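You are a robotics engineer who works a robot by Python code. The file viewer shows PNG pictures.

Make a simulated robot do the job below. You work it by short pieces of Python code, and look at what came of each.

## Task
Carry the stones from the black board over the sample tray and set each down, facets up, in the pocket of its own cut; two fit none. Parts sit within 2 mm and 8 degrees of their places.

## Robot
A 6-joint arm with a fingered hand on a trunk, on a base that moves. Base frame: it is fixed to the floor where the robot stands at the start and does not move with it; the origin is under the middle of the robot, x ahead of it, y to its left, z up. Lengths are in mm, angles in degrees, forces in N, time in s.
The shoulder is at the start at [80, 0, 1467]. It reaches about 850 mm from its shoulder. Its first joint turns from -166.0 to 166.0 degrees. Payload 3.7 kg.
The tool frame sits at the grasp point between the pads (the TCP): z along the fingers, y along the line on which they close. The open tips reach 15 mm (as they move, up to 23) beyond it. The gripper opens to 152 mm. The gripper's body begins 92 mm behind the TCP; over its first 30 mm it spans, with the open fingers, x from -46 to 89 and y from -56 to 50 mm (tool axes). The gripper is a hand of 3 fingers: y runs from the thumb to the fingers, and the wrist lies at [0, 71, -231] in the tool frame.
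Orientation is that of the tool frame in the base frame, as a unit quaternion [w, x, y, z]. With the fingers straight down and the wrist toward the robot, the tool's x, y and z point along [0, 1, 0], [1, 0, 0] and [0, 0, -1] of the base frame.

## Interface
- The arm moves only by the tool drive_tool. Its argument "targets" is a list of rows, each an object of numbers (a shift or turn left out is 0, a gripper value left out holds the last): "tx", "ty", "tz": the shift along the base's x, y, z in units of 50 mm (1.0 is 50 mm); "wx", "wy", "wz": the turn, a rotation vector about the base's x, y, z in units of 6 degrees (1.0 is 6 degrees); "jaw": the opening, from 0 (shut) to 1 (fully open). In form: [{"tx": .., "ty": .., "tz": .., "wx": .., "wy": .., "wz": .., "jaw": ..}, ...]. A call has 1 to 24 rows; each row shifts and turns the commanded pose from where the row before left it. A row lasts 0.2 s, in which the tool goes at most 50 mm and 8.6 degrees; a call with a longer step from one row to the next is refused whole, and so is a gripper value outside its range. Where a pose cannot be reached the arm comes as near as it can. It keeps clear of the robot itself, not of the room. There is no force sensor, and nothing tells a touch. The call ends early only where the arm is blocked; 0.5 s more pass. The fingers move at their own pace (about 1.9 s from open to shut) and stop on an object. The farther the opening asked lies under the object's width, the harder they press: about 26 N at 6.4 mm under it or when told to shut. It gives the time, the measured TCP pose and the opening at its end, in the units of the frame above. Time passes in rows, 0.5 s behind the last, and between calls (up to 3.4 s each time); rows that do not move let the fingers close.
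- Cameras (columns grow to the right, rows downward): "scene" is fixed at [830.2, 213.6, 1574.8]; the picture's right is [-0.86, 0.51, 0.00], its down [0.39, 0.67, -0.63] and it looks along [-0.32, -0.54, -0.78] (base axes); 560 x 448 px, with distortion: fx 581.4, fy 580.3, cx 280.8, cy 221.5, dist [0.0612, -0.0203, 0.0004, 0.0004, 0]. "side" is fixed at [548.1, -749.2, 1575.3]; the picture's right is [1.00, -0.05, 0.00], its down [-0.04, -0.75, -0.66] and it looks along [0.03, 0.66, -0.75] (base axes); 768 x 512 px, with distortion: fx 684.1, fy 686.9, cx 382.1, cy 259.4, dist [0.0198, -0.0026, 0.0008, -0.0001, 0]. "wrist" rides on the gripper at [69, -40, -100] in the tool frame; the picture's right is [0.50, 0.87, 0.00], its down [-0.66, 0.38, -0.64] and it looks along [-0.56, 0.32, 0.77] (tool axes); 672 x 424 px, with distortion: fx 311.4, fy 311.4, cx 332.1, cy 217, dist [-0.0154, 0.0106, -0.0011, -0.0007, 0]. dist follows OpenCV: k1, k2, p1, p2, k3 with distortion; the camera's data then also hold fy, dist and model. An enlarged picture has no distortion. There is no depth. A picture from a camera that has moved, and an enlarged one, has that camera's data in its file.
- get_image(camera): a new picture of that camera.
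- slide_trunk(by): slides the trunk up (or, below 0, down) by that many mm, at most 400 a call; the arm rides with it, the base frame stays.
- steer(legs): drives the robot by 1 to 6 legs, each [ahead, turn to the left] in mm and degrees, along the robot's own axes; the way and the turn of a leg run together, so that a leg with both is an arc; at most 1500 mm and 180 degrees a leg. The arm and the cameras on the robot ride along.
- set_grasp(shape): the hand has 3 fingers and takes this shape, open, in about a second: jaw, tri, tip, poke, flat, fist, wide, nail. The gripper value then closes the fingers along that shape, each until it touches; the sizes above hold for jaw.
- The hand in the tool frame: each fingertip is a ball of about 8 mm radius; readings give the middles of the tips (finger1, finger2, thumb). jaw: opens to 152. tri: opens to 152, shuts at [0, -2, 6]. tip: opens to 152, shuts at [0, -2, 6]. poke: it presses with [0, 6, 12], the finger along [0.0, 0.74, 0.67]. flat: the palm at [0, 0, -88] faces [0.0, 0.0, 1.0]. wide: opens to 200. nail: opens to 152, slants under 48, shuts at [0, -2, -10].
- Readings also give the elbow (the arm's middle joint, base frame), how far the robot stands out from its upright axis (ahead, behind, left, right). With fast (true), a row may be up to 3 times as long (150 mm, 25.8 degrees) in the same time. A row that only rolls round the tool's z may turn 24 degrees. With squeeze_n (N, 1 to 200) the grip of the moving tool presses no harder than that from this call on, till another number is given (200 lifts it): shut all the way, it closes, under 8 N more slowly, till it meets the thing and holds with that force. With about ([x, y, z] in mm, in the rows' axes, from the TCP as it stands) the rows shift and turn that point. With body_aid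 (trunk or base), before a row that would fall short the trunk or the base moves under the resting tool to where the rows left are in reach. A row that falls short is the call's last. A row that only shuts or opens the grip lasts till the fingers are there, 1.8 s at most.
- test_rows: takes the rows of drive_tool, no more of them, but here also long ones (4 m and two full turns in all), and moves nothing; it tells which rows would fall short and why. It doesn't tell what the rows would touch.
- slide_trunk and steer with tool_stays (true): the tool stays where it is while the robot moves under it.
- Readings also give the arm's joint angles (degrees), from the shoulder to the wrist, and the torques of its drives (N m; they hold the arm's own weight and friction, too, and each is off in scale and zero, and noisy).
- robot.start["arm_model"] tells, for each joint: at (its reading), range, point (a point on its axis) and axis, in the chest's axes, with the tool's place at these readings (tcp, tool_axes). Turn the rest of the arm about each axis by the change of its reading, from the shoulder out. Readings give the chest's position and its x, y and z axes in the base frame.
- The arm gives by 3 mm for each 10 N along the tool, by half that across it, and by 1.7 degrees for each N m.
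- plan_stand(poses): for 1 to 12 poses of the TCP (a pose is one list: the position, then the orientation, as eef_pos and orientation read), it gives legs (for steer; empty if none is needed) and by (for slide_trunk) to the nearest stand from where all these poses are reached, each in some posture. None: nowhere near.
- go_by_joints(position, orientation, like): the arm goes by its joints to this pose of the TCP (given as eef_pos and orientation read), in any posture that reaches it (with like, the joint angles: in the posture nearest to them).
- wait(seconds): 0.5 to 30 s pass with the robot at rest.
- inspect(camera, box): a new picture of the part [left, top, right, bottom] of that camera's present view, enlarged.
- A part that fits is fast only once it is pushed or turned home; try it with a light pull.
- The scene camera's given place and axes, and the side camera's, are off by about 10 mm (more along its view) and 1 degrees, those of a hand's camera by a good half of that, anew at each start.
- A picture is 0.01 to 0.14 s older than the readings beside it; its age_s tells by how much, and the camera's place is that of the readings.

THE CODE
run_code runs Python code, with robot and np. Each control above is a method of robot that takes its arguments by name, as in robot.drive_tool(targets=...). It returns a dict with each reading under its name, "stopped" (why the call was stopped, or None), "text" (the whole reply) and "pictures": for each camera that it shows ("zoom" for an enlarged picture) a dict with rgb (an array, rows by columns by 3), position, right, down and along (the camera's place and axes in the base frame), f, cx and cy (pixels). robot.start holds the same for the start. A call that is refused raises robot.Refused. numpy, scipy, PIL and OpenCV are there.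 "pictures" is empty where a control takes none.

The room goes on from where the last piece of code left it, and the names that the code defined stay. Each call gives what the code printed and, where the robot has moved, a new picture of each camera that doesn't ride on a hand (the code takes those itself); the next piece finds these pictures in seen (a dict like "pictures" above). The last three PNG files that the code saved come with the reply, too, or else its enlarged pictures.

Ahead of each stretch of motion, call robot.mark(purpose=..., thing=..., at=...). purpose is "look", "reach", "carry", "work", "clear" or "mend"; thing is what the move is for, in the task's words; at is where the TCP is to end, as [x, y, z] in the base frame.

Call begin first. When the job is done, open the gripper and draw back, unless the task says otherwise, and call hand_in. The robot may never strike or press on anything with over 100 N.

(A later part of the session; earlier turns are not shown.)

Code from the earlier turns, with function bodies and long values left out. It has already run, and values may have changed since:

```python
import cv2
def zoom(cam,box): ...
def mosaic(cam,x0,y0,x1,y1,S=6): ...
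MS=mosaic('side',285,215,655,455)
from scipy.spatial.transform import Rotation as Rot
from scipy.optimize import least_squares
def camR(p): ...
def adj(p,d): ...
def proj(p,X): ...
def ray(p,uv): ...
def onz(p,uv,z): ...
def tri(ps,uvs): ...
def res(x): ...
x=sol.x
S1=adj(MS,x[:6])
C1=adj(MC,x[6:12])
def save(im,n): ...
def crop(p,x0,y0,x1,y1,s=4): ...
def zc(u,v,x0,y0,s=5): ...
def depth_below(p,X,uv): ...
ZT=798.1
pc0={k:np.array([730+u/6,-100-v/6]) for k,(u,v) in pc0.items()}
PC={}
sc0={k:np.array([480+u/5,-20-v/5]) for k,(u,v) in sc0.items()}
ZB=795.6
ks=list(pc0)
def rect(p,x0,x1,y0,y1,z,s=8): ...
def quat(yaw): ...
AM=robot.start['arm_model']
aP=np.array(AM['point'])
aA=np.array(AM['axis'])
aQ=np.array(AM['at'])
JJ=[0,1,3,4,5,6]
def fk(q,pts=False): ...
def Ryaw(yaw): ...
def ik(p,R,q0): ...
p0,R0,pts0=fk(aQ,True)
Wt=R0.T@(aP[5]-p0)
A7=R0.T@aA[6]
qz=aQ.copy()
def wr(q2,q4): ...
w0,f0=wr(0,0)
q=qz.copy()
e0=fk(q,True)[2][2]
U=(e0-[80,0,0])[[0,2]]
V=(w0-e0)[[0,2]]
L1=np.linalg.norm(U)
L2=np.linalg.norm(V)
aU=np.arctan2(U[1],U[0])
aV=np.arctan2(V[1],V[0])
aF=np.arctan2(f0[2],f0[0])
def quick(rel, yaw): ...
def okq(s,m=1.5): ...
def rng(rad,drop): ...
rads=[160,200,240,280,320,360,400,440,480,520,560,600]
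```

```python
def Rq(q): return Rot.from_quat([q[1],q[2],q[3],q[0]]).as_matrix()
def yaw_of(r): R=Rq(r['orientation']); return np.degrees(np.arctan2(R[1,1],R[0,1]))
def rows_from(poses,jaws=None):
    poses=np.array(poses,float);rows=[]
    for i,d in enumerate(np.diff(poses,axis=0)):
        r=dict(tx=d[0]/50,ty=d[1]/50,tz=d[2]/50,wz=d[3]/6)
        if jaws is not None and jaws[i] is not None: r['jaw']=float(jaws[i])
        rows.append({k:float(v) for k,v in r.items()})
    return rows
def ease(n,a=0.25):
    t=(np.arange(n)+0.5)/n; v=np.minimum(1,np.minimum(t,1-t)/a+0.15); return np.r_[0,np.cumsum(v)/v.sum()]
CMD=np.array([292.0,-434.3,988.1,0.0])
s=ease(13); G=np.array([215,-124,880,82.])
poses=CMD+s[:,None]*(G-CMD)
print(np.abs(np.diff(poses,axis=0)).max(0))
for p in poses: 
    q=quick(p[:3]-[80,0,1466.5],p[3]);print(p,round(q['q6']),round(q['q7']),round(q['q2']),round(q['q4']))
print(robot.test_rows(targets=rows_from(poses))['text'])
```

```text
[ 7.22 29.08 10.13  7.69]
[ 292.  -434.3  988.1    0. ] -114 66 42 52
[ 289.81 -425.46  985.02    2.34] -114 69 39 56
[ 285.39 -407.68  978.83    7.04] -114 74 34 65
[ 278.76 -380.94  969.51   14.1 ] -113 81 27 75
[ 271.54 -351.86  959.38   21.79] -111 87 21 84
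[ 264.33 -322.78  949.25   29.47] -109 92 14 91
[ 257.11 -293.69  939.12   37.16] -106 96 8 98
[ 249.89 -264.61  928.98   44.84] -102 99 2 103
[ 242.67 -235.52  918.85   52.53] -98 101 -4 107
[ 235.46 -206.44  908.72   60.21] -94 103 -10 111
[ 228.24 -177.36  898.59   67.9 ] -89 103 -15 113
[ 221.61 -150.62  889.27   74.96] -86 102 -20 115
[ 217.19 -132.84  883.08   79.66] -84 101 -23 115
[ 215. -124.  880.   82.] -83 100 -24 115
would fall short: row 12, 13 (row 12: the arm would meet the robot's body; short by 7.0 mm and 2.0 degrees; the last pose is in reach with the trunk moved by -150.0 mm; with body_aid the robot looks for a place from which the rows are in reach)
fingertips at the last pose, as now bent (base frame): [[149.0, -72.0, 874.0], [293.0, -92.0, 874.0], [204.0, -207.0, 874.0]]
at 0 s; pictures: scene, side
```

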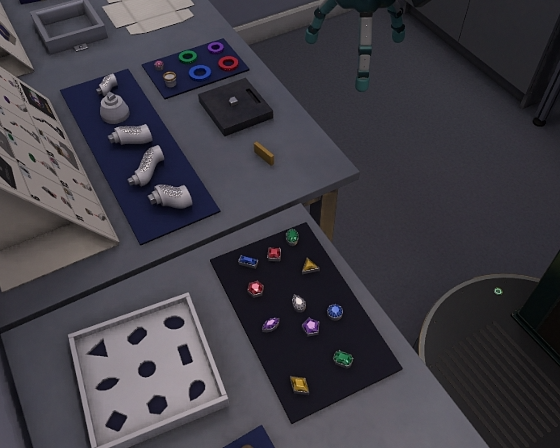

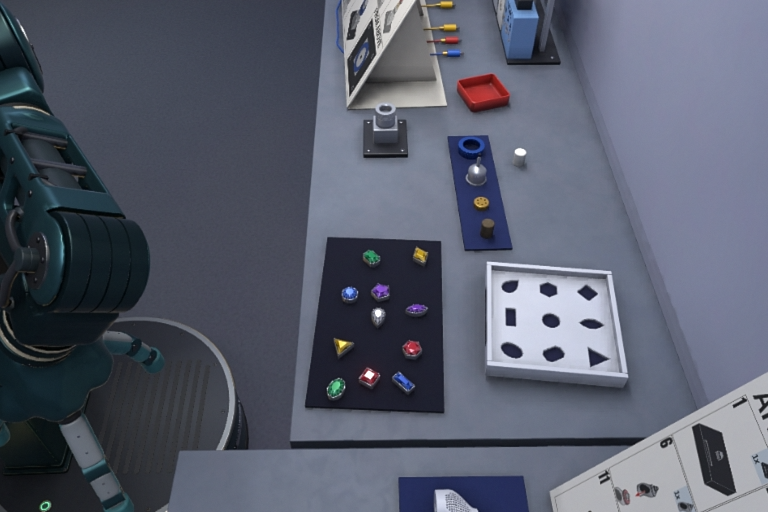

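```python
import time
def reach_ok(p,yaw,via=(400,-200,900,80)):
    poses=[CMD,np.array(via,float),np.array([p[0],p[1],p[2],yaw])]
    t=robot.test_rows(targets=rows_from(poses))['text'];return t
t0=time.time()
for xb in (250,290,330):
  for k in ('round','emer','pear','tri'):
    for z in (790,900):
      out=[]
      for yaw in (0,30,60,90,120,150):
        p=np.r_[sc0[k]-[xb,0],z]; s=quick(p-[80,0,1466.5],yaw)
        if not okq(s,0) or abs(yaw-np.degrees(np.arctan2(p[1],p[0]-80)))>175: out.append('   -    ');continue
        t=reach_ok(p,yaw); out.append('%s%4d/%3d'%('B' if 'body' in t.split(';')[0] else ('x' if 'short' in t.split('\n')[0] and 'would fall' in t else ' '),s['q2'],s['q1']))
      print(xb,k,z,out)
print(t,time.time()-t0)
```

```text
250 round 790 ['    3/ 24', '    0/ 18', '   -5/ 14', '  -11/ 14', '  -16/ 20', '   -    ']
250 round 900 ['   -    ', '   -    ', '   -9/ 14', '  -15/ 14', '  -20/ 20', '   -    ']
250 emer 790 ['    5/ 10', '    3/  3', '   -1/ -1', '   -7/ -4', '  -13/ -2', '  -17/  6']
250 emer 900 ['   -    ', '   -    ', '   -    ', '  -10/ -4', '  -16/ -2', '  -21/  6']
250 pear 790 ['   14/ 27', '    9/ 23', '    2/ 20', '   -3/ 21', '   -8/ 26', '   -    ']
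250 pear 900 ['   -    ', '   -    ', '    0/ 20', '   -6/ 21', '  -11/ 26', '   -    ']
250 tri 790 ['   10/ 39', '    5/ 35', '   -1/ 34', '   -6/ 37', '  -10/ 44', '   -    ']
250 tri 900 ['   -    ', '    1/ 35', '   -4/ 34', '  -10/ 37', '  -13/ 44', '   -    ']
290 round 790 ['   -2/ 28', '   -6/ 21', '  -12/ 17', '  -17/ 18', 'B -22/ 26', '   -    ']
290 round 900 ['   -    ', '   -    ', '  -15/ 17', '  -22/ 18', 'B -27/ 26', '   -    ']
290 emer 790 ['   -1/ 11', '   -3/  4', '   -8/ -1', '  -13/ -5', '  -19/ -2', 'B -23/  7']
290 emer 900 ['   -    ', '   -    ', '   -    ', '  -17/ -5', 'B -23/ -2', 'B -28/  7']
290 pear 790 ['    7/ 31', '    2/ 26', '   -3/ 23', '   -9/ 25', '  -13/ 32', '   -    ']
290 pear 900 ['   -    ', '   -    ', '   -7/ 23', '  -13/ 25', '  -17/ 32', '   -    ']
290 tri 790 ['    5/ 44', '    0/ 40', '   -6/ 39', '  -11/ 43', '   -    ', '   -    ']
290 tri 900 ['   -    ', '   -3/ 40', '  -10/ 39', '  -15/ 43', '   -    ', '   -    ']
330 round 790 ['   -8/ 33', '  -12/ 26', '  -18/ 21', 'B -23/ 23', 'B -27/ 36', '   -    ']
330 round 900 ['   -    ', '   -    ', 'B -22/ 21', 'B -28/ 23', 'B -33/ 36', '   -    ']
330 emer 790 ['   -8/ 13', '  -10/  4', '  -14/ -2', '  -20/ -6', 'B -25/ -3', 'B -29/ 11']
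330 emer 900 ['   -    ', '   -    ', '   -    ', 'B -24/ -6', 'B -30/ -3', 'B -35/ 11']
330 pear 790 ['    0/ 35', '   -3/ 30', '   -9/ 27', '  -15/ 30', '  -18/ 39', '   -    ']
330 pear 900 ['   -    ', '   -    ', '  -13/ 27', '  -19/ 30', '  -23/ 39', '   -    ']
330 tri 790 ['    0/ 50', '   -5/ 46', '  -11/ 46', '  -16/ 52', '   -    ', '   -    ']
330 tri 900 ['   -    ', '   -8/ 46', '  -14/ 46', '  -20/ 52', '   -    ', '   -    ']
every row is in reach
fingertips at the last pose, as now bent (base frame): [[115.0, -171.0, 894.0], [261.0, -171.0, 894.0], [188.0, -297.0, 894.0]] 17.352806329727173
at 0 s; pictures: scene, side
```

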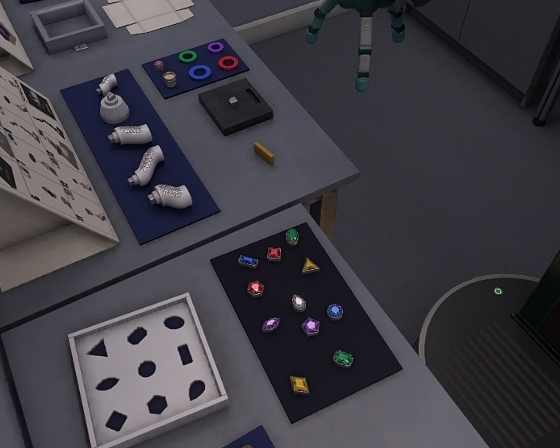

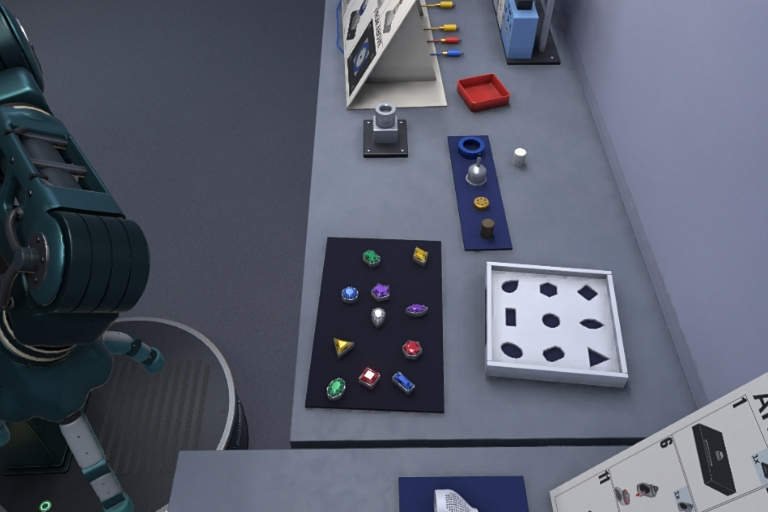

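```python
s=ease(11); G=np.array([245,-135,870,66.])
poses=CMD+s[:,None]*(G-CMD)
print(np.abs(np.diff(poses,axis=0)).max(0))
print(robot.test_rows(targets=rows_from(poses))['text'])
robot.mark(purpose='reach',thing='round blue stone',at=[245,-135,870])
r=robot.set_grasp(shape='nail');print(r['text'])
jw=[40/152]*11
r=robot.drive_tool(targets=rows_from(poses,jw));print(r['text']);CMD=G.copy()
LOG=[]
r1=r
w=robot.get_image(camera='wrist');print(w['text']);w1=w['pictures']['wrist'];save(255*(w1['rgb']/255.)**0.7,'a.png')
```

```text
[ 5.19 33.06 13.04  7.29]
every row is in reach
fingertips at the last pose, as now bent (base frame): [[195.0, -66.0, 864.0], [329.0, -125.0, 864.0], [211.0, -211.0, 864.0]]
t: 0.9
eef_pos: [292.0, -434.3, 988.1]
orientation: [0.0, 0.707, 0.707, 0.0]
grip_width: 151.7
shape: nail
fingertips: [[73.3, 42.5, 6.0], [-72.9, 41.6, 5.5], [0.0, -84.4, 6.1]]
joint angles: [56.9, 42.0, 0.0, 51.7, -35.9, -113.5, -65.7]
joint torques: [-1.51, 22.53, 0.33, 4.49, -0.3, -0.16, -0.1]
elbow: [217.1, -211.5, 1235.8]
trunk travel left (down, up): [-828.0, 12.0]
robot x, y, heading: [2.1, 0.7, 0.2]
stands out: [422.0, 268.0, 304.0, 519.0]
chest position: [0.8, 0.3, 1466.5]
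chest axes: [[1.0, 0.0, 0.0], [0.0, 1.0, 0.0002], [0.0, -0.0002, 1.0]]
t: 3.6
eef_pos: [243.8, -133.1, 870.6]
orientation: [0.002, 0.208, 0.978, -0.001]
grip_width: 39.5
shape: nail
fingertips: [[23.8, 13.9, -10.2], [-24.2, 14.3, -9.8], [0.3, -28.5, -10.0]]
joint angles: [19.7, -15.7, 0.0, 107.0, -40.0, -93.8, -87.3]
joint torques: [-0.96, 3.4, 0.58, 5.13, -0.37, 0.05, -0.18]
elbow: [25.6, 19.7, 1130.5]
joints allow a turn about the tool's z of: [30.0, -30.0]
trunk travel left (down, up): [-828.0, 12.0]
robot x, y, heading: [2.1, 0.7, 0.2]
stands out: [325.0, 268.0, 304.0, 304.0]
chest position: [0.8, 0.4, 1466.5]
chest axes: [[1.0, 0.0, 0.0], [0.0, 1.0, 0.0], [0.0, 0.0, 1.0]]
taken
at 4 s; pictures: scene, side, a.png
```

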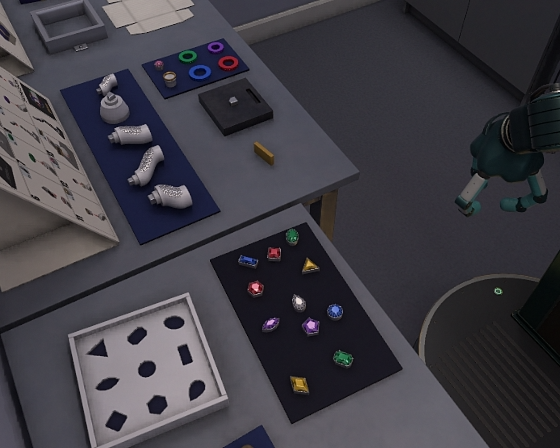

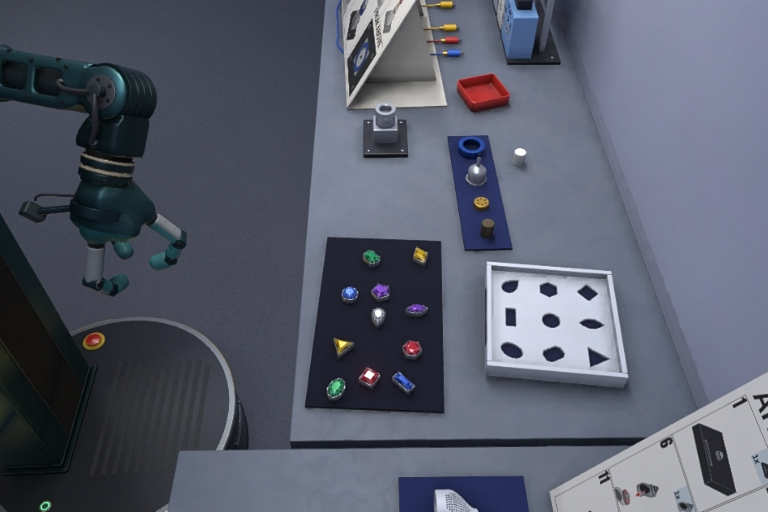

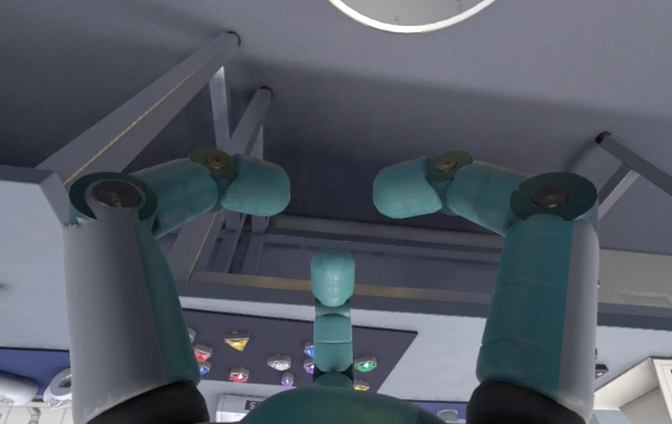

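```python
print(w.keys(), {k:v for k,v in w1.items() if k!='rgb'})
za=zoom('wrist',[200,130,470,310]);save(255*(za['rgb']/255.)**0.7,'a.png')
zb=zoom('side',[70,215,198,300]);save(255*(zb['rgb']/255.)**0.7,'b.png')
zc_=zoom('scene',[450,160,555,230]);save(255*(zc_['rgb']/255.)**0.7,'c.png')
print('feet',onz(w1,[(233,38),(266,91),(603,137)],0))
print('disc',onz(w1,[(405,32)],250))
print('table edge',onz(w1,[(200,295),(640,316)],783))
```

```text
dict_keys(['stopped', 'text', 'taken', 'pictures']) {'position': array([ 164.6, -141.6,  968.1]), 'right': array([-0.1 ,  0.99, -0.  ]), 'down': array([0.76, 0.08, 0.64]), 'along': array([ 0.64,  0.06, -0.76]), 'f': 311.4, 'cx': 332.1, 'cy': 217.0, 'fy': 311.4, 'dist': array([-0.02,  0.01, -0.  , -0.  ,  0.  ]), 'model': 'radial', 'age_s': 0.024}
feet [[ 365.92 -396.85    0.  ]
 [ 500.18 -311.52    0.  ]
 [ 535.66  808.03    0.  ]]
disc [[267.74  14.95 250.  ]]
table edge [[ 434.36 -246.3   783.  ]
 [ 424.4   215.56  783.  ]]
at 4 s; pictures: a.png, b.png, c.png
```

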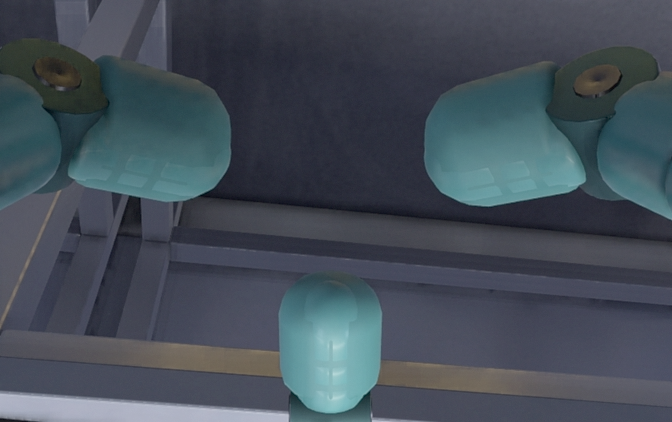

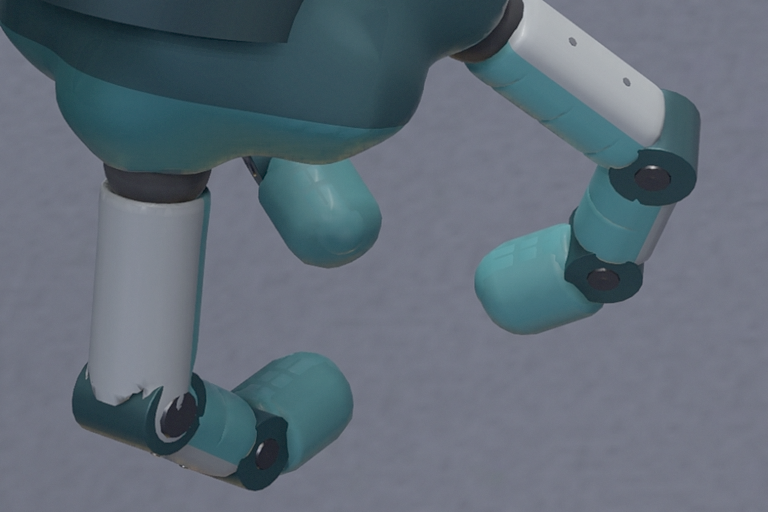

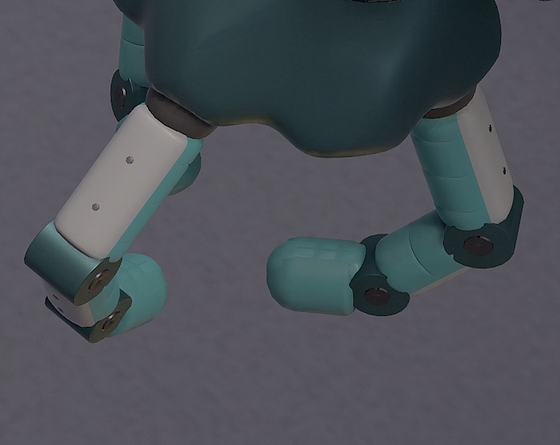

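```python
Rt=Rq(r1['orientation']);pt=np.array(r1['eef_pos'])
def totool(p,pt,Rt):
    q=dict(p);q['position']=Rt.T@(np.array(p['position'])-pt)
    for k in('right','down','along'):q[k]=Rt.T@np.array(p[k])
    return q
wt_=totool(w1,pt,Rt);print(wt_['position'],wt_['right'],wt_['down'],wt_['along'])
zat=totool(za,pt,Rt);zbt=totool(adj(zb,x[:6]),pt,Rt);zct=totool(adj(zc_,x[6:12]),pt,Rt)
tips=np.array(r1['fingertips'])
print('proj tips wrist',proj(zat,tips));print('side',proj(zbt,tips));print('scene',proj(zct,tips))
def onplane(p,uv,n,h):
    d=ray(p,uv)[0];n=np.array(n,float);return p['position']+d*(h-n@p['position'])/(n@d)
for h in (8,10):
    print('thumb DIP',onplane(zat,(58,74),[1,0,0],h),'PIP',onplane(wt_,(117,193),[1,0,0],h))
    print(' side thumb DIP',onplane(zbt,(267,453),[1,0,0],-h),'PIP',onplane(zbt,(180,414),[1,0,0],-h),'tip',onplane(zbt,(307,398),[1,0,0],0))
    print(' scene f1 DIP',onplane(zct,(378,296),[-.5,.866,0],h),'PIP',onplane(zct,(480,245),[-.5,.866,0],h),'tip',onplane(zct,(302,274),[-.5,.866,0],0))
print(za['f'],zb['f'],zc_['f'],[np.linalg.norm(t-zat['position']) for t in tips],np.linalg.norm(zbt['position']),np.linalg.norm(zct['position']))
```

```text
[ 68.46 -40.1  -97.75] [ 0.5   0.87 -0.  ] [-0.67  0.38 -0.64] [-0.56  0.32  0.77]
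proj tips wrist [[492.56 163.81]
 [334.44 341.55]
 [169.11 159.44]]
side [[327.93 227.95]
 [510.26 286.86]
 [301.43 392.15]]
scene [[294.69 267.17]
 [133.31 284.29]
 [166.45 165.55]]
thumb DIP [  8.   -46.96 -12.32] PIP [  8.   -62.19 -39.73]
 side thumb DIP [ -8.   -49.09 -16.32] PIP [ -8.   -64.14 -46.1 ] tip [  0.   -28.03  -7.63]
 scene f1 DIP [ 39.46  32.02 -16.73] PIP [ 54.81  40.88 -47.07] tip [26.16 15.1  -8.24]
thumb DIP [ 10.   -46.73 -15.14] PIP [ 10.   -61.46 -41.65]
 side thumb DIP [-10.   -50.58 -18.92] PIP [-10.   -65.57 -48.59] tip [  0.   -28.03  -7.63]
 scene f1 DIP [ 38.16  33.58 -18.79] PIP [ 53.46  42.41 -49.04] tip [26.16 15.1  -8.24]
727.9 4135.4 3176.4 [np.float64(112.14600321643762), np.float64(138.85961122350298), np.float64(111.72016805169747)] 981.8657551481754 982.1718267160617
at 4 s; pictures: none, as the robot has not moved
```

```python
def R2(a): a=np.radians(a);return np.array([[np.cos(a),-np.sin(a)],[np.sin(a),np.cos(a)]])
def ccw(P):
    P=np.array(P,float);A=np.sum(P[:,0]*np.roll(P[:,1],-1)-P[:,1]*np.roll(P[:,0],-1));return P if A>0 else P[::-1]
def offs(P,d):
    P=ccw(P);E=np.roll(P,-1,0)-P;N=np.c_[E[:,1],-E[:,0]];N/=np.linalg.norm(N,axis=1)[:,None];Np=np.roll(N,1,0)
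    return P+d*(N+Np)/(1+np.sum(N*Np,1))[:,None]
def sdist(P,X):
    X=np.atleast_2d(X);E=np.roll(P,-1,0)-P;D=X[:,None]-P[None];t=np.clip((D*E).sum(2)/(E*E).sum(1),0,1);V=D-t[...,None]*E
    d=np.linalg.norm(V,axis=2);i=d.argmin(1);ins=np.all(E[None,:,0]*D[...,1]-E[None,:,1]*D[...,0]>0,1);a=np.arange(len(X))
    return np.where(ins,-1,1)*d[a,i],V[a,i]/np.maximum(d[a,i],1e-9)[:,None]
def chamf(a,b,c): return np.array([(a,b-c),(a-c,b),(-a+c,b),(-a,b-c),(-a,-b+c),(-a+c,-b),(a-c,-b),(a,-b+c)])
def ngon(n,a,b): t=np.arange(n)*2*np.pi/n;return np.c_[a*np.cos(t),b*np.sin(t)]
def mirror(h): h=np.array(h,float);return ccw(np.r_[h,(h*[1,-1])[::-1][np.abs(h[::-1,1])>1e-9]])
PF={'round':(lambda v:ngon(16,v[0],v[0]),[12.05]),'hex':(lambda v:ngon(6,v[0],v[0]),[13.65]),'tri':(lambda v:ngon(3,v[0],v[0]),[17.]),
'oval':(lambda v:ngon(16,v[0],v[1]),[15,10.3]),'square':(lambda v:chamf(v[0],v[0],v[1]),[10.5,1.5]),'bag':(lambda v:chamf(*v),[15.1,6.5,1.]),'emer':(lambda v:chamf(*v),[13.5,9.5,4.5]),
'marq':(lambda v:mirror([(v[0],0),(v[1],v[2]),(v[3],v[4]),(-v[3],v[4]),(-v[1],v[2]),(-v[0],0)]),[16,11,4.8,3.9,7.5]),
'pear':(lambda v:mirror([(v[0],0)]+list(np.reshape(v[1:],(-1,2)))),[17,9.5,6,2,9.3,-4.5,10,-10,7.5,-13,2.7])}
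pa0={'pear':37,'hex':22,'square':37,'bag':82,'round':-8,'marq':-8,'oval':-38,'emer':22,'tri':-8}
SH={};PK={}
for k in ks:
    fn,v0=PF[k];D=np.r_[PC[k,'s'][::3],PC[k,'c'][::3]]
    def f(v): return np.r_[sdist(offs(fn(v[3:]),1.5),(D-v[:2])@R2(v[2]))[0],0.05*(v[3:]-v0)]
    s=least_squares(f,np.r_[pc0[k],pa0[k],v0],loss='soft_l1',f_scale=0.2);SH[k]=ccw(fn(s.x[3:]));PK[k]=s.x[:3];print(k,s.x)
# stones: rim vertices read in the rectified pictures
SV={'pear':[(220,460),(152,377),(126,283),(160,132),(229,104),(293,110),(344,153),(363,216),(345,297),(297,381)],
'hex':[(683,92),(836,124),(882,275),(769,400),(611,365),(562,207)],
'square':[(1178,72),(1158,77),(1035,255),(1040,280),(1221,405),(1242,400),(1366,218),(1360,197)],
'bag':[(175,541),(189,541),(414,796),(413,810),(308,901),(293,901),(68,644),(70,630)],
'round':[(700,585),(839,645),(863,708),(833,812),(795,854),(741,873),(633,846),(576,748),(604,644)],
'marq':[(1012,740),(1395,708),(1250,630),(1255,812),(1076,785),(1070,673)],
'oval':[(278,1035),(364,1082),(376,1140),(372,1201),(299,1322),(198,1373),(112,1326),(98,1270),(104,1203),(175,1083),(227,1047)],
'emer':[(752,1057),(580,1119),(697,1367),(869,1307),(574,1196),(877,1229)],
'tri':[(1060,1062),(1396,1172),(1132,1408)]}
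sa0={'pear':-97,'hex':46,'square':55,'bag':-48.5,'round':77.5,'marq':5,'oval':60,'emer':-53,'tri':15}
ST={}
for i,k in enumerate(ks):
    uv=np.array(SV[k],float)-[480*(i%3),480*(i//3)];D=np.c_[sc0[k][0]-20+(uv[:,0]+.5)/12,sc0[k][1]+20-(uv[:,1]+.5)/12]
    def f(v):
        L=(D-v[:2])@R2(v[2]);j=np.linalg.norm(L[:,None]-SH[k][None],axis=2).argmin(1);return (L-SH[k][j]).ravel()
    s=least_squares(f,np.r_[sc0[k],sa0[k]]);ST[k]=s.x;print(k,s.x,np.abs(s.fun).max().round(2), sdist(SH[k],(D-s.x[:2])@R2(s.x[2]))[0].mean().round(2))
def place(P,v): return P@R2(v[2]).T+v[:2]
def draw(im,p,P,z,col=(255,0,0)):
    uv=proj(p,np.c_[P,np.full(len(P),z)]);cv2.polylines(im,[np.round(uv*16).astype(np.int32)],True,col,1,cv2.LINE_AA,4)
im=(255*(MS['rgb']/255.)**0.7).astype(np.uint8)
for k in ks:
    draw(im,S1,place(SH[k],ST[k]),ZB);draw(im,S1,place(SH[k],ST[k]),ZB-8,(0,255,0));draw(im,S1,place(offs(SH[k],1.5),PK[k]),ZT)
save(cv2.resize(im[170:1130,230:900],None,fx=1.8,fy=1.8,interpolation=cv2.INTER_CUBIC),'a.png')
```

```text
pear [ 764.82 -120.99   37.     16.79    9.64    5.7     2.07    9.33   -4.36   10.08   -9.92    7.66  -13.2     2.87]
hex [ 819.5  -129.41   22.02   13.64]
square [ 874.65 -137.44   37.22   10.28    1.24]
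bag [ 756.21 -176.95   81.88   15.08    6.58    0.84]
round [ 811.58 -184.84   -8.22   12.04]
marq [ 866.88 -192.73   -7.68   15.91   10.84    4.63    3.95    7.66]
oval [ 748.26 -232.39  -38.01   15.04   10.58]
emer [ 803.67 -240.27   21.96   13.58    9.52    4.51]
tri [ 859.01 -248.01   -8.2    16.88]
pear [ 569.41 -166.32  -95.84] 0.64 0.07
hex [ 613.76 -222.96   46.87] 0.68 0.03
square [ 554.24 -265.28   55.71] 0.28 0.22
bag [ 598.35 -274.48  -48.75] 0.2 0.02
round [ 529.56 -124.29   76.3 ] 0.56 0.07
marq [ 624.76 -156.28    3.68] 0.4 0.13
oval [ 510.46 -280.33   59.8 ] 0.4 -0.05
emer [563.44 -54.68 -53.21] 0.44 -0.09
tri [ 518.11 -214.81   11.81] 0.15 0.14
at 4 s; pictures: a.png
```

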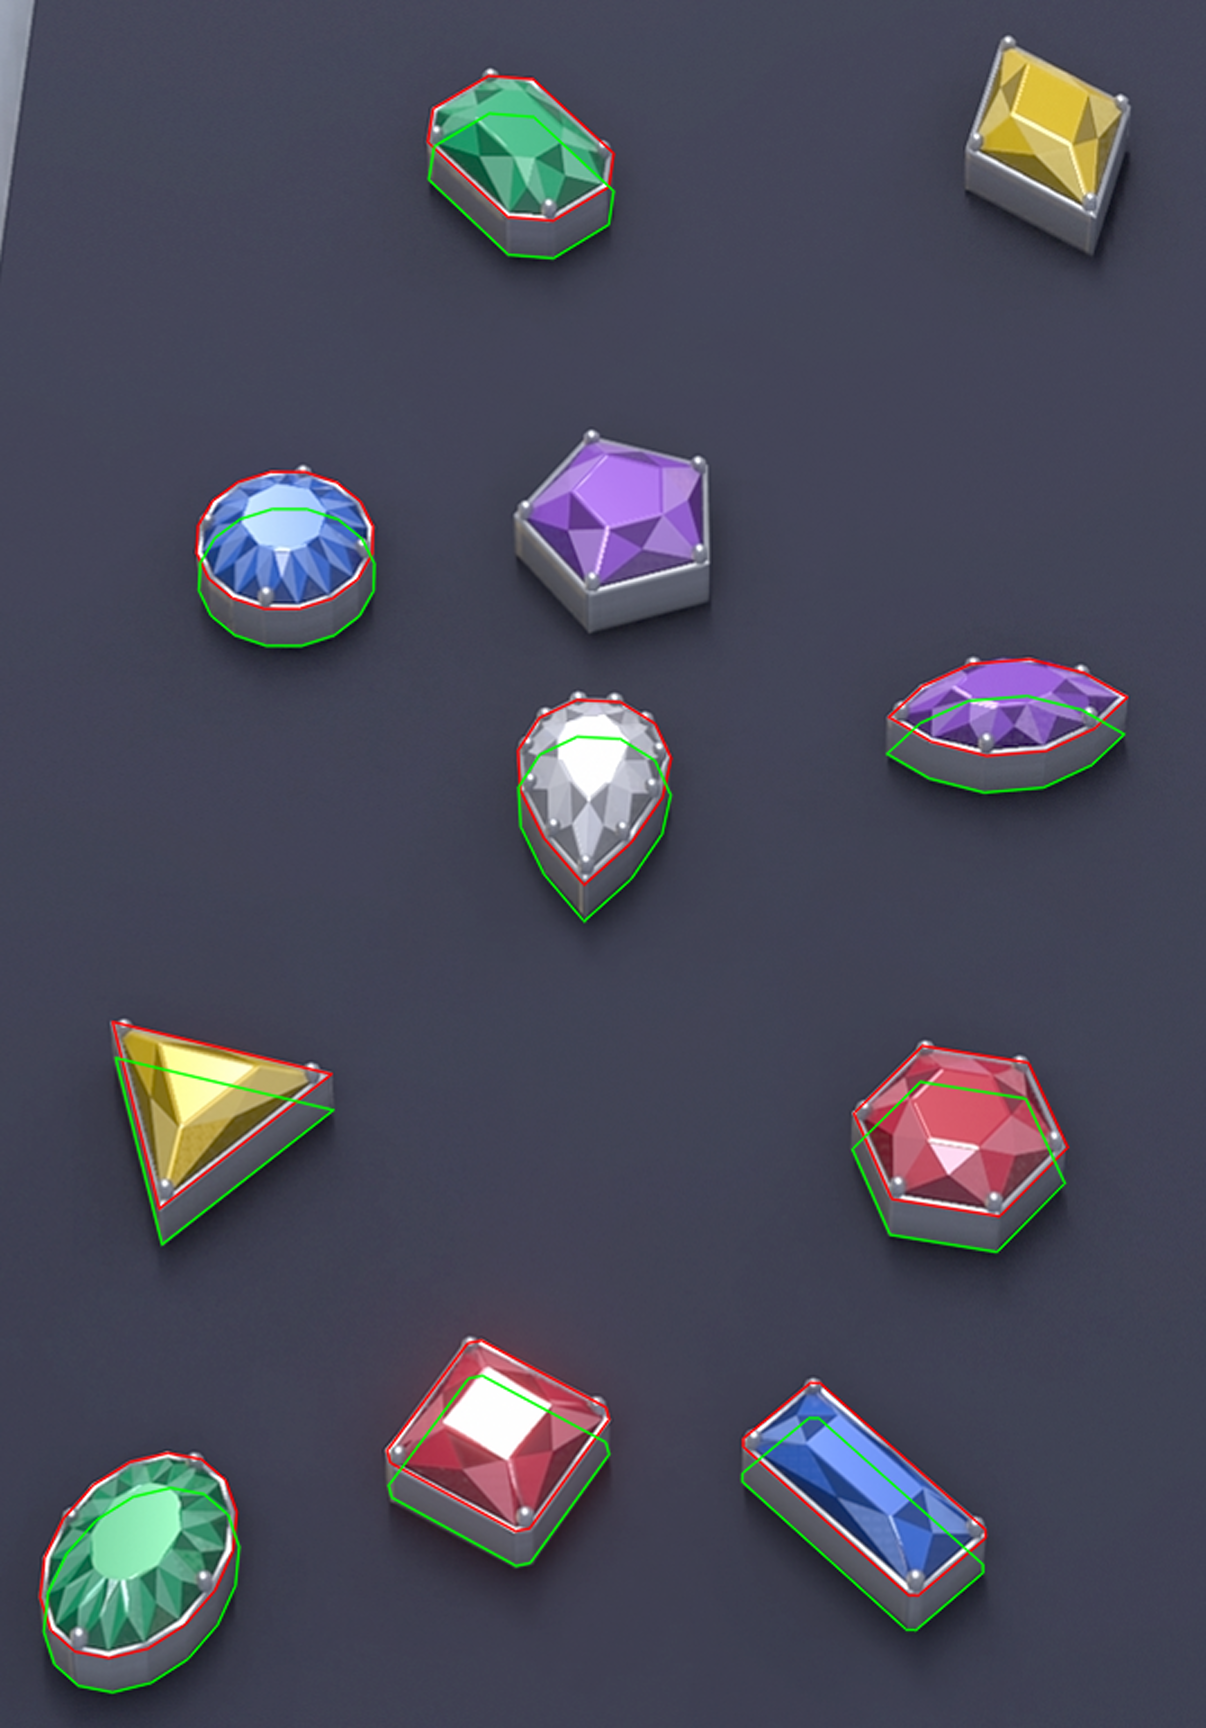

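```python
TC=np.array([811.58,-184.84]);TA=-8.0;HW=83.3
def grasp(k,phi,rho=8.):
    U=np.array([[np.cos(a),np.sin(a)] for a in np.radians(phi+np.array([0,120,240]))])
    s=least_squares(lambda v:sdist(SH[k],v[:2]+v[2]*U)[0]-rho,[0,0,20.]);c=s.x[:2];r=s.x[2]
    T=c+r*U;N=sdist(SH[k],T)[1];ang=np.degrees(np.arctan2(U[:,0]*N[:,1]-U[:,1]*N[:,0],(U*N).sum(1)))
    Cn=T-rho*N
    g=np.stack(np.meshgrid(np.arange(-12,12,.25),np.arange(-12,12,.25)),-1).reshape(-1,2);g=g[sdist(ccw(Cn),g)[0]<-0.5]
    D=Cn[None]-g[:,None];D/=np.linalg.norm(D,axis=2)[...,None];fr=np.degrees(np.arccos(np.clip((D*N).sum(2),-1,1))).max(1).min()
    return dict(c=c,r=r,U=U,T=T,ang=ang,fr=fr,com=sdist(ccw(Cn),[0,0])[0][0])
def wallclear(k,g,flip=0,op=2.,rad=9.7):
    T=place(g['c']+(g['r']+op)*g['U'],PK[k]+[0,0,flip]);L=(T-TC)@R2(TA);return HW-np.abs(L).max()-rad
GR={}
for k in ks:
    if k=='round':continue
    print(k)
    for phi in range(0,120,5):
        g=grasp(k,phi);GR[k,phi]=g
        print('  phi %3d r %.1f c %s ang %s fr %2.0f com %.1f wall %.1f'%(phi,g['r'],g['c'].round(1),g['ang'].round(0),g['fr'],g['com'],wallclear(k,g)))
```

```text
com -2.1 wall 1.3
  phi  70 r 17.1 c [-6.2 -1.5] ang [ 20. -10. -40.] fr 24 com -2.0 wall 1.2
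  phi  75 r 17.4 c [-6.2 -2.3] ang [ 15.  -8. -45.] fr 33 com -1.9 wall 1.2
  phi  80 r 17.9 c [-5.5 -3.1] ang [ 10.   6. -50.] fr 41 com -2.3 wall 1.1
  phi  85 r 18.6 c [-3.5 -3.9] ang [  5.  20. -55.] fr 48 com -3.4 wall 1.1
  phi  90 r 19.2 c [-0.  -4.6] ang [  0.  43. -43.] fr 32 com -4.8 wall 1.1
  phi  95 r 18.6 c [ 3.5 -3.9] ang [ -5.  55. -20.] fr 48 com -3.4 wall 1.1
  phi 100 r 17.9 c [ 5.5 -3.1] ang [-10.  50.  -6.] fr 41 com -2.3 wall 1.1
  phi 105 r 17.4 c [ 6.2 -2.3] ang [-15.  45.   8.] fr 33 com -1.9 wall 1.2
  phi 110 r 17.1 c [ 6.2 -1.5] ang [-20.  40.  10.] fr 24 com -2.0 wall 1.2
  phi 115 r 16.9 c [ 6.2 -0.7] ang [-25.  35.   5.] fr 14 com -2.1 wall 1.3
marq
  phi   0 r 18.1 c [ 5.8 -0. ] ang [ -0. -30.  30.] fr  5 com -3.2 wall -8.2
  phi   5 r 18.1 c [5.5 0.8] ang [ 12. -28.  25.] fr  3 com -3.0 wall -7.8
  phi  10 r 18.1 c [4.8 1.3] ang [ 24. -19.  20.] fr 14 com -2.6 wall -6.8
  phi  15 r 17.9 c [3.7 1.6] ang [ 33. -21.  15.] fr 24 com -3.3 wall -5.1
  phi  20 r 17.8 c [2.4 1.8] ang [ 28. -26.  10.] fr 16 com -4.2 wall -3.2
  phi  25 r 17.8 c [1.2 2.1] ang [ 23. -31.   5.] fr 16 com -4.3 wall -1.3
  phi  30 r 17.9 c [0.  2.2] ang [ 25. -25.   0.] fr  8 com -4.6 wall 0.6
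  phi  35 r 17.8 c [-1.2  2.1] ang [ 31. -23.  -5.] fr 16 com -4.3 wall 2.8
  phi  40 r 17.8 c [-2.4  1.8] ang [ 26. -28. -10.] fr 16 com -4.2 wall 5.1
  phi  45 r 17.9 c [-3.7  1.6] ang [ 21. -33. -15.] fr 24 com -3.3 wall 7.5
  phi  50 r 18.1 c [-4.8  1.3] ang [ 19. -24. -20.] fr 14 com -2.6 wall 9.7
  phi  55 r 18.1 c [-5.5  0.8] ang [ 28. -12. -25.] fr  3 com -3.0 wall 11.8
  phi  60 r 18.1 c [-5.8  0. ] ang [ 30.  -0. -30.] fr  5 com -3.2 wall 13.4
  phi  65 r 18.1 c [-5.5 -0.8] ang [ 25.  12. -28.] fr  3 com -3.0 wall 11.6
  phi  70 r 18.1 c [-4.8 -1.3] ang [ 20.  24. -19.] fr 14 com -2.6 wall 9.5
  phi  75 r 17.9 c [-3.7 -1.6] ang [ 15.  33. -21.] fr 24 com -3.3 wall 7.3
  phi  80 r 17.8 c [-2.4 -1.8] ang [ 10.  28. -26.] fr 16 com -4.2 wall 5.0
  phi  85 r 17.8 c [-1.2 -2.1] ang [  5.  23. -31.] fr 16 com -4.3 wall 2.6
  phi  90 r 17.9 c [-0.  -2.2] ang [  0.  25. -25.] fr  8 com -4.6 wall 0.5
  phi  95 r 17.8 c [ 1.2 -2.1] ang [ -5.  31. -23.] fr 16 com -4.3 wall -1.4
  phi 100 r 17.8 c [ 2.4 -1.8] ang [-10.  26. -28.] fr 16 com -4.2 wall -3.3
  phi 105 r 17.9 c [ 3.7 -1.6] ang [-15.  21. -33.] fr 24 com -3.3 wall -5.2
  phi 110 r 18.1 c [ 4.8 -1.3] ang [-20.  19. -24.] fr 14 com -2.6 wall -6.8
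  phi 115 r 18.1 c [ 5.5 -0.8] ang [-25.  28. -12.] fr  3 com -3.0 wall -7.8
oval
  phi   0 r 20.3 c [ 2.7 -0. ] ang [ -0. -18.  18.] fr  1 com -5.8 wall 0.5
  phi   5 r 20.2 c [2.6 0.5] ang [ 11. -11.  17.] fr  9 com -5.3 wall 1.8
  phi  10 r 20.1 c [2.3 0.9] ang [  6. -15.  12.] fr  1 com -5.4 wall 3.0
  phi  15 r 20.2 c [2.  1.3] ang [  3. -20.   7.] fr  7 com -5.5 wall 2.1
  phi  20 r 20.3 c [1.4 1.6] ang [ 14. -24.   2.] fr  6 com -5.8 wall 1.3
  phi  25 r 20.3 c [0.6 1.7] ang [ 19. -12.  -3.] fr  3 com -5.4 wall 0.6
  phi  30 r 20.3 c [0.  1.7] ang [ 14. -14.   0.] fr  0 com -6.0 wall -0.1
  phi  35 r 20.3 c [-0.6  1.7] ang [ 12. -19.   3.] fr  3 com -5.4 wall -0.7
  phi  40 r 20.3 c [-1.4  1.6] ang [ 24. -14.  -2.] fr  6 com -5.8 wall -1.1
  phi  45 r 20.2 c [-2.   1.3] ang [20. -3. -7.] fr  7 com -5.5 wall -1.6
  phi  50 r 20.1 c [-2.3  0.9] ang [ 15.  -6. -12.] fr  1 com -5.4 wall -2.2
  phi  55 r 20.2 c [-2.6  0.5] ang [ 11. -11. -17.] fr  9 com -5.3 wall -2.7
  phi  60 r 20.3 c [-2.7 -0. ] ang [ 18.   0. -18.] fr  1 com -5.8 wall -4.2
  phi  65 r 20.2 c [-2.6 -0.5] ang [ 17.  11. -11.] fr  9 com -5.3 wall -5.1
  phi  70 r 20.1 c [-2.3 -0.9] ang [ 12.   6. -15.] fr  1 com -5.4 wall -5.7
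  phi  75 r 20.2 c [-2.  -1.3] ang [  7.   3. -20.] fr  7 com -5.5 wall -6.3
  phi  80 r 20.3 c [-1.4 -1.6] ang [  2.  14. -24.] fr  6 com -5.8 wall -6.5
  phi  85 r 20.3 c [-0.6 -1.7] ang [ -3.  19. -12.] fr  3 com -5.4 wall -6.1
  phi  90 r 20.3 c [-0.  -1.7] ang [  0.  14. -14.] fr  0 com -6.0 wall -5.6
  phi  95 r 20.3 c [ 0.6 -1.7] ang [  3.  12. -19.] fr  3 com -5.4 wall -5.1
  phi 100 r 20.3 c [ 1.4 -1.6] ang [ -2.  24. -14.] fr  6 com -5.8 wall -4.0
  phi 105 r 20.2 c [ 2.  -1.3] ang [-7. 20. -3.] fr  7 com -5.5 wall -2.8
  phi 110 r 20.1 c [ 2.3 -0.9] ang [-12.  15.  -6.] fr  1 com -5.4 wall -1.7
  phi 115 r 20.2 c [ 2.6 -0.5] ang [-17.  11. -11.] fr  9 com -5.3 wall -0.7
emer
  phi   0 r 20.2 c [ 1.3 -0. ] ang [  0. -30.  30.] fr  3 com -5.3 wall -4.0
  phi   5 r 20.3 c [1.4 0.8] ang [ -5. -27.  25.] fr  3 com -4.6 wall -3.1
  phi  10 r 20.3 c [1.6 1.6] ang [ -9. -22.  20.] fr  5 com -4.3 wall -2.2
  phi  15 r 20.4 c [1.5 2.2] ang [  3. -17.  15.] fr  0 com -4.9 wall -1.4
  phi  20 r 20.3 c [1.2 2.5] ang [13. -9. 10.] fr  8 com -5.4 wall -0.6
  phi  25 r 20.1 c [0.6 2.5] ang [ 20. -10.   5.] fr  9 com -5.3 wall 0.1
  phi  30 r 20.0 c [-0.   2.5] ang [ 15. -15.   0.] fr  0 com -5.5 wall 0.7
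  phi  35 r 20.1 c [-0.6  2.5] ang [ 10. -20.  -5.] fr  9 com -5.3 wall 1.3
  phi  40 r 20.3 c [-1.2  2.5] ang [  9. -13. -10.] fr  8 com -5.4 wall 2.1
  phi  45 r 20.4 c [-1.5  2.2] ang [ 17.  -3. -15.] fr  0 com -4.9 wall 2.9
  phi  50 r 20.3 c [-1.6  1.6] ang [ 22.   9. -20.] fr  5 com -4.3 wall 3.8
  phi  55 r 20.3 c [-1.4  0.8] ang [ 27.   5. -25.] fr  3 com -4.6 wall 4.9
  phi  60 r 20.2 c [-1.3  0. ] ang [ 30.   0. -30.] fr  3 com -5.3 wall 5.8
  phi  65 r 20.3 c [-1.4 -0.8] ang [ 25.  -5. -27.] fr  3 com -4.6 wall 3.4
  phi  70 r 20.3 c [-1.6 -1.6] ang [ 20.  -9. -22.] fr  5 com -4.3 wall 1.1
  phi  75 r 20.4 c [-1.5 -2.2] ang [ 15.   3. -17.] fr  0 com -4.9 wall -0.8
  phi  80 r 20.3 c [-1.2 -2.5] ang [10. 13. -9.] fr  8 com -5.4 wall -2.2
  phi  85 r 20.1 c [-0.6 -2.5] ang [  5.  20. -10.] fr  9 com -5.3 wall -3.0
  phi  90 r 20.0 c [-0.  -2.5] ang [  0.  15. -15.] fr  0 com -5.5 wall -3.7
  phi  95 r 20.1 c [ 0.6 -2.5] ang [ -5.  10. -20.] fr  9 com -5.3 wall -4.3
  phi 100 r 20.3 c [ 1.2 -2.5] ang [-10.   9. -13.] fr  8 com -5.4 wall -4.9
  phi 105 r 20.4 c [ 1.5 -2.2] ang [-15.  17.  -3.] fr  0 com -4.9 wall -5.1
  phi 110 r 20.3 c [ 1.6 -1.6] ang [-20.  22.   9.] fr  5 com -4.3 wall -5.0
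  phi 115 r 20.3 c [ 1.4 -0.8] ang [-25.  27.   5.] fr  3 com -4.6 wall -4.6
tri
  phi   0 r 24.9 c [-0.  0.] ang [ 0.  0. -0.] fr  0 com -8.4 wall -9.0
  phi   5 r 24.7 c [-0. -0.] ang [11. 11. 11.] fr 16 com -8.4 wall -8.7
  phi  10 r 24.1 c [0. 0.] ang [21. 21. 21.] fr 31 com -8.4 wall -7.8
  phi  15 r 23.0 c [0. 0.] ang [33. 33. 33.] fr 48 com -8.4 wall -6.5
  phi  20 r 21.5 c [0. 0.] ang [40. 40. 40.] fr 59 com -8.1 wall -5.4
  phi  25 r 20.1 c [ 0. -0.] ang [35. 35. 35.] fr 54 com -7.1 wall -4.3
  phi  30 r 19.0 c [-0.  0.] ang [30. 30. 30.] fr 48 com -6.4 wall -3.3
  phi  35 r 18.1 c [0. 0.] ang [25. 25. 25.] fr 42 com -5.7 wall -2.4
  phi  40 r 17.5 c [-0.  0.] ang [20. 20. 20.] fr 35 com -5.2 wall -1.6
  phi  45 r 17.0 c [-0.  0.] ang [15. 15. 15.] fr 28 com -4.8 wall -0.7
  phi  50 r 16.7 c [-0.  0.] ang [10. 10. 10.] fr 19 com -4.5 wall 0.1
  phi  55 r 16.5 c [0. 0.] ang [5. 5. 5.] fr 10 com -4.3 wall 0.8
  phi  60 r 16.4 c [0. 0.] ang [ 0. -0. -0.] fr  0 com -4.2 wall 1.6
  phi  65 r 16.5 c [-0.  0.] ang [-5. -5. -5.] fr 10 com -4.3 wall 2.5
  phi  70 r 16.7 c [-0.  0.] ang [-10. -10. -10.] fr 19 com -4.5 wall 3.3
  phi  75 r 17.0 c [-0.  0.] ang [-15. -15. -15.] fr 28 com -4.8 wall 4.2
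  phi  80 r 17.5 c [-0.  0.] ang [-20. -20. -20.] fr 35 com -5.2 wall 3.0
  phi  85 r 18.1 c [-0.  0.] ang [-25. -25. -25.] fr 42 com -5.7 wall 1.4
  phi  90 r 19.0 c [-0.  0.] ang [-30. -30. -30.] fr 48 com -6.4 wall -0.3
  phi  95 r 20.1 c [-0. -0.] ang [-35. -35. -35.] fr 54 com -7.1 wall -2.1
  phi 100 r 21.5 c [-0.  0.] ang [-40. -40. -40.] fr 59 com -8.1 wall -4.2
  phi 105 r 23.0 c [0. 0.] ang [-33. -33. -33.] fr 48 com -8.4 wall -6.3
  phi 110 r 24.1 c [ 0. -0.] ang [-21. -21. -21.] fr 31 com -8.4 wall -7.8
  phi 115 r 24.7 c [0. 0.] ang [-11. -11. -11.] fr 16 com -8.4 wall -8.7
at 4 s; pictures: none, as the robot has not moved
```

```python
for k in ('pear','hex','square','bag'):
    print(k)
    for phi in range(0,120,5):
        g=GR[k,phi];wc=wallclear(k,g)
        if wc>-1 and g['fr']<35: print('  phi %3d r %.1f c %s ang %s fr %2.0f com %.1f wall %.1f'%(phi,g['r'],g['c'].round(1),g['ang'].round(0),g['fr'],g['com'],wc))
SYM={'pear':1,'hex':6,'square':4,'bag':2,'round':16,'marq':2,'oval':2,'emer':2,'tri':3}
def wrap(a): return (a+180)%360-180
def feas(xy,yaw,sh,zs):
    for z in zs:
        s=quick(np.r_[xy,z]-sh,yaw)
        if not(okq(s,1.) and s['q2']>-20 and s['q7']>0 and s['slack']>5): return False
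    return True
def options(k,phi,g):
    # pocket-side yaw: a finger points along PK angle+phi ; fingers at yaw+60 mod 120
    out=[]
    for m in range(3):
        yp=wrap(PK[k][2]+phi+60+120*m)
        for j in range(SYM[k]):
            a=ST[k][2]+360/SYM[k]*j;yk=wrap(a+phi+60+120*m)
            out.append((yk,yp,place(g['c'][None],np.r_[ST[k][:2],a])[0],place(g['c'][None],PK[k])[0],a))
    return out
GOOD={'pear':[p for p in range(0,120,5) if wallclear('pear',GR['pear',p])>0 and GR['pear',p]['fr']<15],'hex':[25,30,35,85,90,95],'square':[p for p in range(0,120,5) if wallclear('square',GR['square',p])>0 and GR['square',p]['fr']<20],
'bag':[0,30,60,90],'marq':[30,35,40,50,55,60,65,70,80,85,90],'oval':[0,5,10,15,20,25],'emer':[30,35,40,45,50,55,60,65,70],'tri':[55,60,65,70]}
GOOD['hex']=[p for p in GOOD['hex'] if wallclear('hex',GR['hex',p])>0]
for xb in (270,300,330):
  print('base',xb)
  for k in GOOD:
    for phi in GOOD[k]:
      for yk,yp,a,b,_ in options(k,phi,GR[k,phi]):
        hs=np.arange(1280,1480,10)
        h1=[h for h in hs if feas(a,yk,np.array([xb+80,0,h]),(802,822))];h2=[h for h in hs if feas(b,yp,np.array([xb+80,0,h]),(812,835))]
        if h1 and h2 and xb==300: print('  %6s phi %3d yaw %4.0f->%4.0f pick %d-%d place %d-%d'%(k,phi,yk,yp,h1[0],h1[-1],h2[0],h2[-1]))
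```

```text
pear
  phi  65 r 18.6 c [-2.7 -0.1] ang [ 2. -5. -9.] fr  8 com -3.3 wall -0.5
  phi  70 r 18.7 c [-2.7 -0.4] ang [  9.  -4. -14.] fr  6 com -4.1 wall 0.3
  phi  75 r 18.8 c [-2.6 -0.8] ang [  8.   5. -19.] fr  5 com -4.5 wall 1.3
  phi  80 r 18.9 c [-2.  -1.1] ang [  3.  14. -24.] fr  6 com -4.7 wall 2.0
  phi  85 r 19.0 c [-1.3 -1.3] ang [ -2.   9. -19.] fr  7 com -4.9 wall 2.6
  phi  90 r 19.1 c [-0.8 -1.4] ang [ -7.   4. -21.] fr 14 com -5.1 wall 3.5
  phi  95 r 19.4 c [-0.2 -1.5] ang [-12.   4. -26.] fr 20 com -5.6 wall 2.9
  phi 100 r 19.8 c [ 0.7 -1.5] ang [-17.  15. -31.] fr 20 com -5.2 wall 2.1
  phi 105 r 20.0 c [ 2.1 -1.3] ang [-22.  21. -36.] fr 27 com -5.1 wall 1.8
  phi 110 r 20.3 c [ 3.4 -1. ] ang [-26.  16. -24.] fr 15 com -5.4 wall 1.4
  phi 115 r 20.5 c [ 4.  -0.5] ang [-23.  11. -12.] fr 12 com -4.5 wall -0.1
hex
  phi   0 r 21.6 c [0. 0.] ang [ 0. -0. -0.] fr  0 com -6.8 wall 5.8
  phi   5 r 21.5 c [-0. -0.] ang [9. 9. 9.] fr 14 com -6.8 wall 4.1
  phi  10 r 21.1 c [0. 0.] ang [17. 17. 17.] fr 27 com -6.8 wall 2.8
  phi  15 r 20.5 c [0. 0.] ang [15. 15. 15.] fr 24 com -6.5 wall 1.7
  phi  20 r 20.1 c [ 0. -0.] ang [10. 10. 10.] fr 16 com -6.2 wall 0.7
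  phi  25 r 19.9 c [0. 0.] ang [5. 5. 5.] fr  8 com -6.0 wall -0.3
  phi  95 r 19.9 c [ 0. -0.] ang [-5. -5. -5.] fr  8 com -6.0 wall -0.3
  phi 100 r 20.1 c [ 0. -0.] ang [-10. -10. -10.] fr 16 com -6.2 wall 0.7
  phi 105 r 20.5 c [0. 0.] ang [-15. -15. -15.] fr 24 com -6.5 wall 1.7
  phi 110 r 21.1 c [ 0. -0.] ang [-17. -17. -17.] fr 27 com -6.8 wall 2.8
  phi 115 r 21.5 c [-0. -0.] ang [-9. -9. -9.] fr 14 com -6.8 wall 4.1
square
  phi   0 r 20.3 c [-2.1 -0. ] ang [ 0. -6.  6.] fr  0 com -4.8 wall 3.5
  phi   5 r 20.3 c [-1.9  0.2] ang [-5. -0. 14.] fr  5 com -3.8 wall 2.0
  phi  10 r 20.2 c [-1.6  0.7] ang [-10.   3.  20.] fr  8 com -3.0 wall 0.3
  phi 110 r 20.2 c [-1.6 -0.7] ang [-20.  -3.  10.] fr  8 com -3.0 wall 0.3
  phi 115 r 20.3 c [-1.9 -0.2] ang [-14.   0.   5.] fr  5 com -3.8 wall 1.9
bag
  phi   0 r 16.8 c [ 6.2 -0. ] ang [  0. -30.  30.] fr  6 com -2.2 wall 1.4
  phi   5 r 16.9 c [6.2 0.7] ang [ -5. -35.  25.] fr 14 com -2.1 wall 1.4
  phi  10 r 17.1 c [6.2 1.5] ang [-10. -40.  20.] fr 24 com -2.0 wall 1.5
  phi  15 r 17.4 c [6.2 2.3] ang [ -8. -45.  15.] fr 33 com -1.9 wall 1.7
  phi  30 r 19.2 c [0.  4.6] ang [ 43. -43.   0.] fr 32 com -4.8 wall 2.4
  phi  45 r 17.4 c [-6.2  2.3] ang [ 45.   8. -15.] fr 33 com -1.9 wall 1.7
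  phi  50 r 17.1 c [-6.2  1.5] ang [ 40.  10. -20.] fr 24 com -2.0 wall 1.6
  phi  55 r 16.9 c [-6.2  0.7] ang [ 35.   5. -25.] fr 14 com -2.1 wall 1.5
  phi  60 r 16.8 c [-6.2 -0. ] ang [ 30.   0. -30.] fr  6 com -2.2 wall 1.4
  phi  65 r 16.9 c [-6.2 -0.7] ang [ 25.  -5. -35.] fr 14 com -2.1 wall 1.3
  phi  70 r 17.1 c [-6.2 -1.5] ang [ 20. -10. -40.] fr 24 com -2.0 wall 1.2
  phi  75 r 17.4 c [-6.2 -2.3] ang [ 15.  -8. -45.] fr 33 com -1.9 wall 1.2
  phi  90 r 19.2 c [-0.  -4.6] ang [  0.  43. -43.] fr 32 com -4.8 wall 1.1
  phi 105 r 17.4 c [ 6.2 -2.3] ang [-15.  45.   8.] fr 33 com -1.9 wall 1.2
  phi 110 r 17.1 c [ 6.2 -1.5] ang [-20.  40.  10.] fr 24 com -2.0 wall 1.2
  phi 115 r 16.9 c [ 6.2 -0.7] ang [-25.  35.   5.] fr 14 com -2.1 wall 1.3
base 270
base 300
  square phi   0 yaw  116->  97 pick 1400-1470 place 1280-1390
  square phi   0 yaw   26->  97 pick 1360-1470 place 1280-1390
  square phi   5 yaw   31-> 102 pick 1340-1470 place 1280-1400
  square phi  10 yaw  -54-> 107 pick 1470-1470 place 1280-1400
  square phi  10 yaw   36-> 107 pick 1320-1470 place 1280-1400
  square phi 110 yaw  106->  87 pick 1280-1470 place 1280-1370
  square phi 110 yaw   16->  87 pick 1390-1470 place 1280-1370
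  square phi 115 yaw  111->  92 pick 1280-1470 place 1280-1380
  square phi 115 yaw   21->  92 pick 1380-1470 place 1280-1380
     bag phi   0 yaw   11-> 142 pick 1400-1470 place 1280-1470
     bag phi   0 yaw   71->  22 pick 1280-1470 place 1410-1420
     bag phi  30 yaw  101->  52 pick 1280-1470 place 1340-1460
     bag phi  60 yaw  -49->  82 pick 1460-1460 place 1280-1470
     bag phi  90 yaw  -19-> 112 pick 1450-1470 place 1280-1470
    marq phi  30 yaw   94->  82 pick 1280-1470 place 1280-1360
    marq phi  35 yaw   99->  87 pick 1280-1470 place 1280-1370
    marq phi  40 yaw  104->  92 pick 1280-1470 place 1280-1380
    marq phi  50 yaw  114-> 102 pick 1280-1470 place 1280-1400
    marq phi  55 yaw  119-> 107 pick 1280-1470 place 1280-1410
    marq phi  60 yaw  124-> 112 pick 1280-1470 place 1280-1410
    marq phi  65 yaw  129-> 117 pick 1280-1470 place 1280-1420
    marq phi  70 yaw  134-> 122 pick 1280-1470 place 1280-1420
    oval phi  10 yaw  -50->  32 pick 1470-1470 place 1360-1410
    oval phi  15 yaw  -45->  37 pick 1470-1470 place 1350-1420
    oval phi  20 yaw  -40->  42 pick 1470-1470 place 1340-1420
    oval phi  25 yaw  -35->  47 pick 1470-1470 place 1320-1430
    emer phi  30 yaw   37-> 112 pick 1460-1470 place 1280-1460
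    emer phi  35 yaw   42-> 117 pick 1460-1470 place 1280-1460
    emer phi  40 yaw   47-> 122 pick 1450-1470 place 1280-1470
    emer phi  45 yaw   52-> 127 pick 1430-1470 place 1280-1470
    emer phi  50 yaw   57-> 132 pick 1420-1470 place 1280-1470
    emer phi  55 yaw   62-> 137 pick 1400-1470 place 1280-1470
    emer phi  60 yaw   67-> 142 pick 1390-1470 place 1360-1470
     tri phi  55 yaw    7-> 107 pick 1430-1470 place 1280-1380
     tri phi  60 yaw   12-> 112 pick 1420-1470 place 1280-1390
     tri phi  65 yaw   17-> 117 pick 1400-1470 place 1280-1400
     tri phi  70 yaw   22-> 122 pick 1390-1470 place 1280-1400
base 330
at 4 s; pictures: none, as the robot has not moved
```

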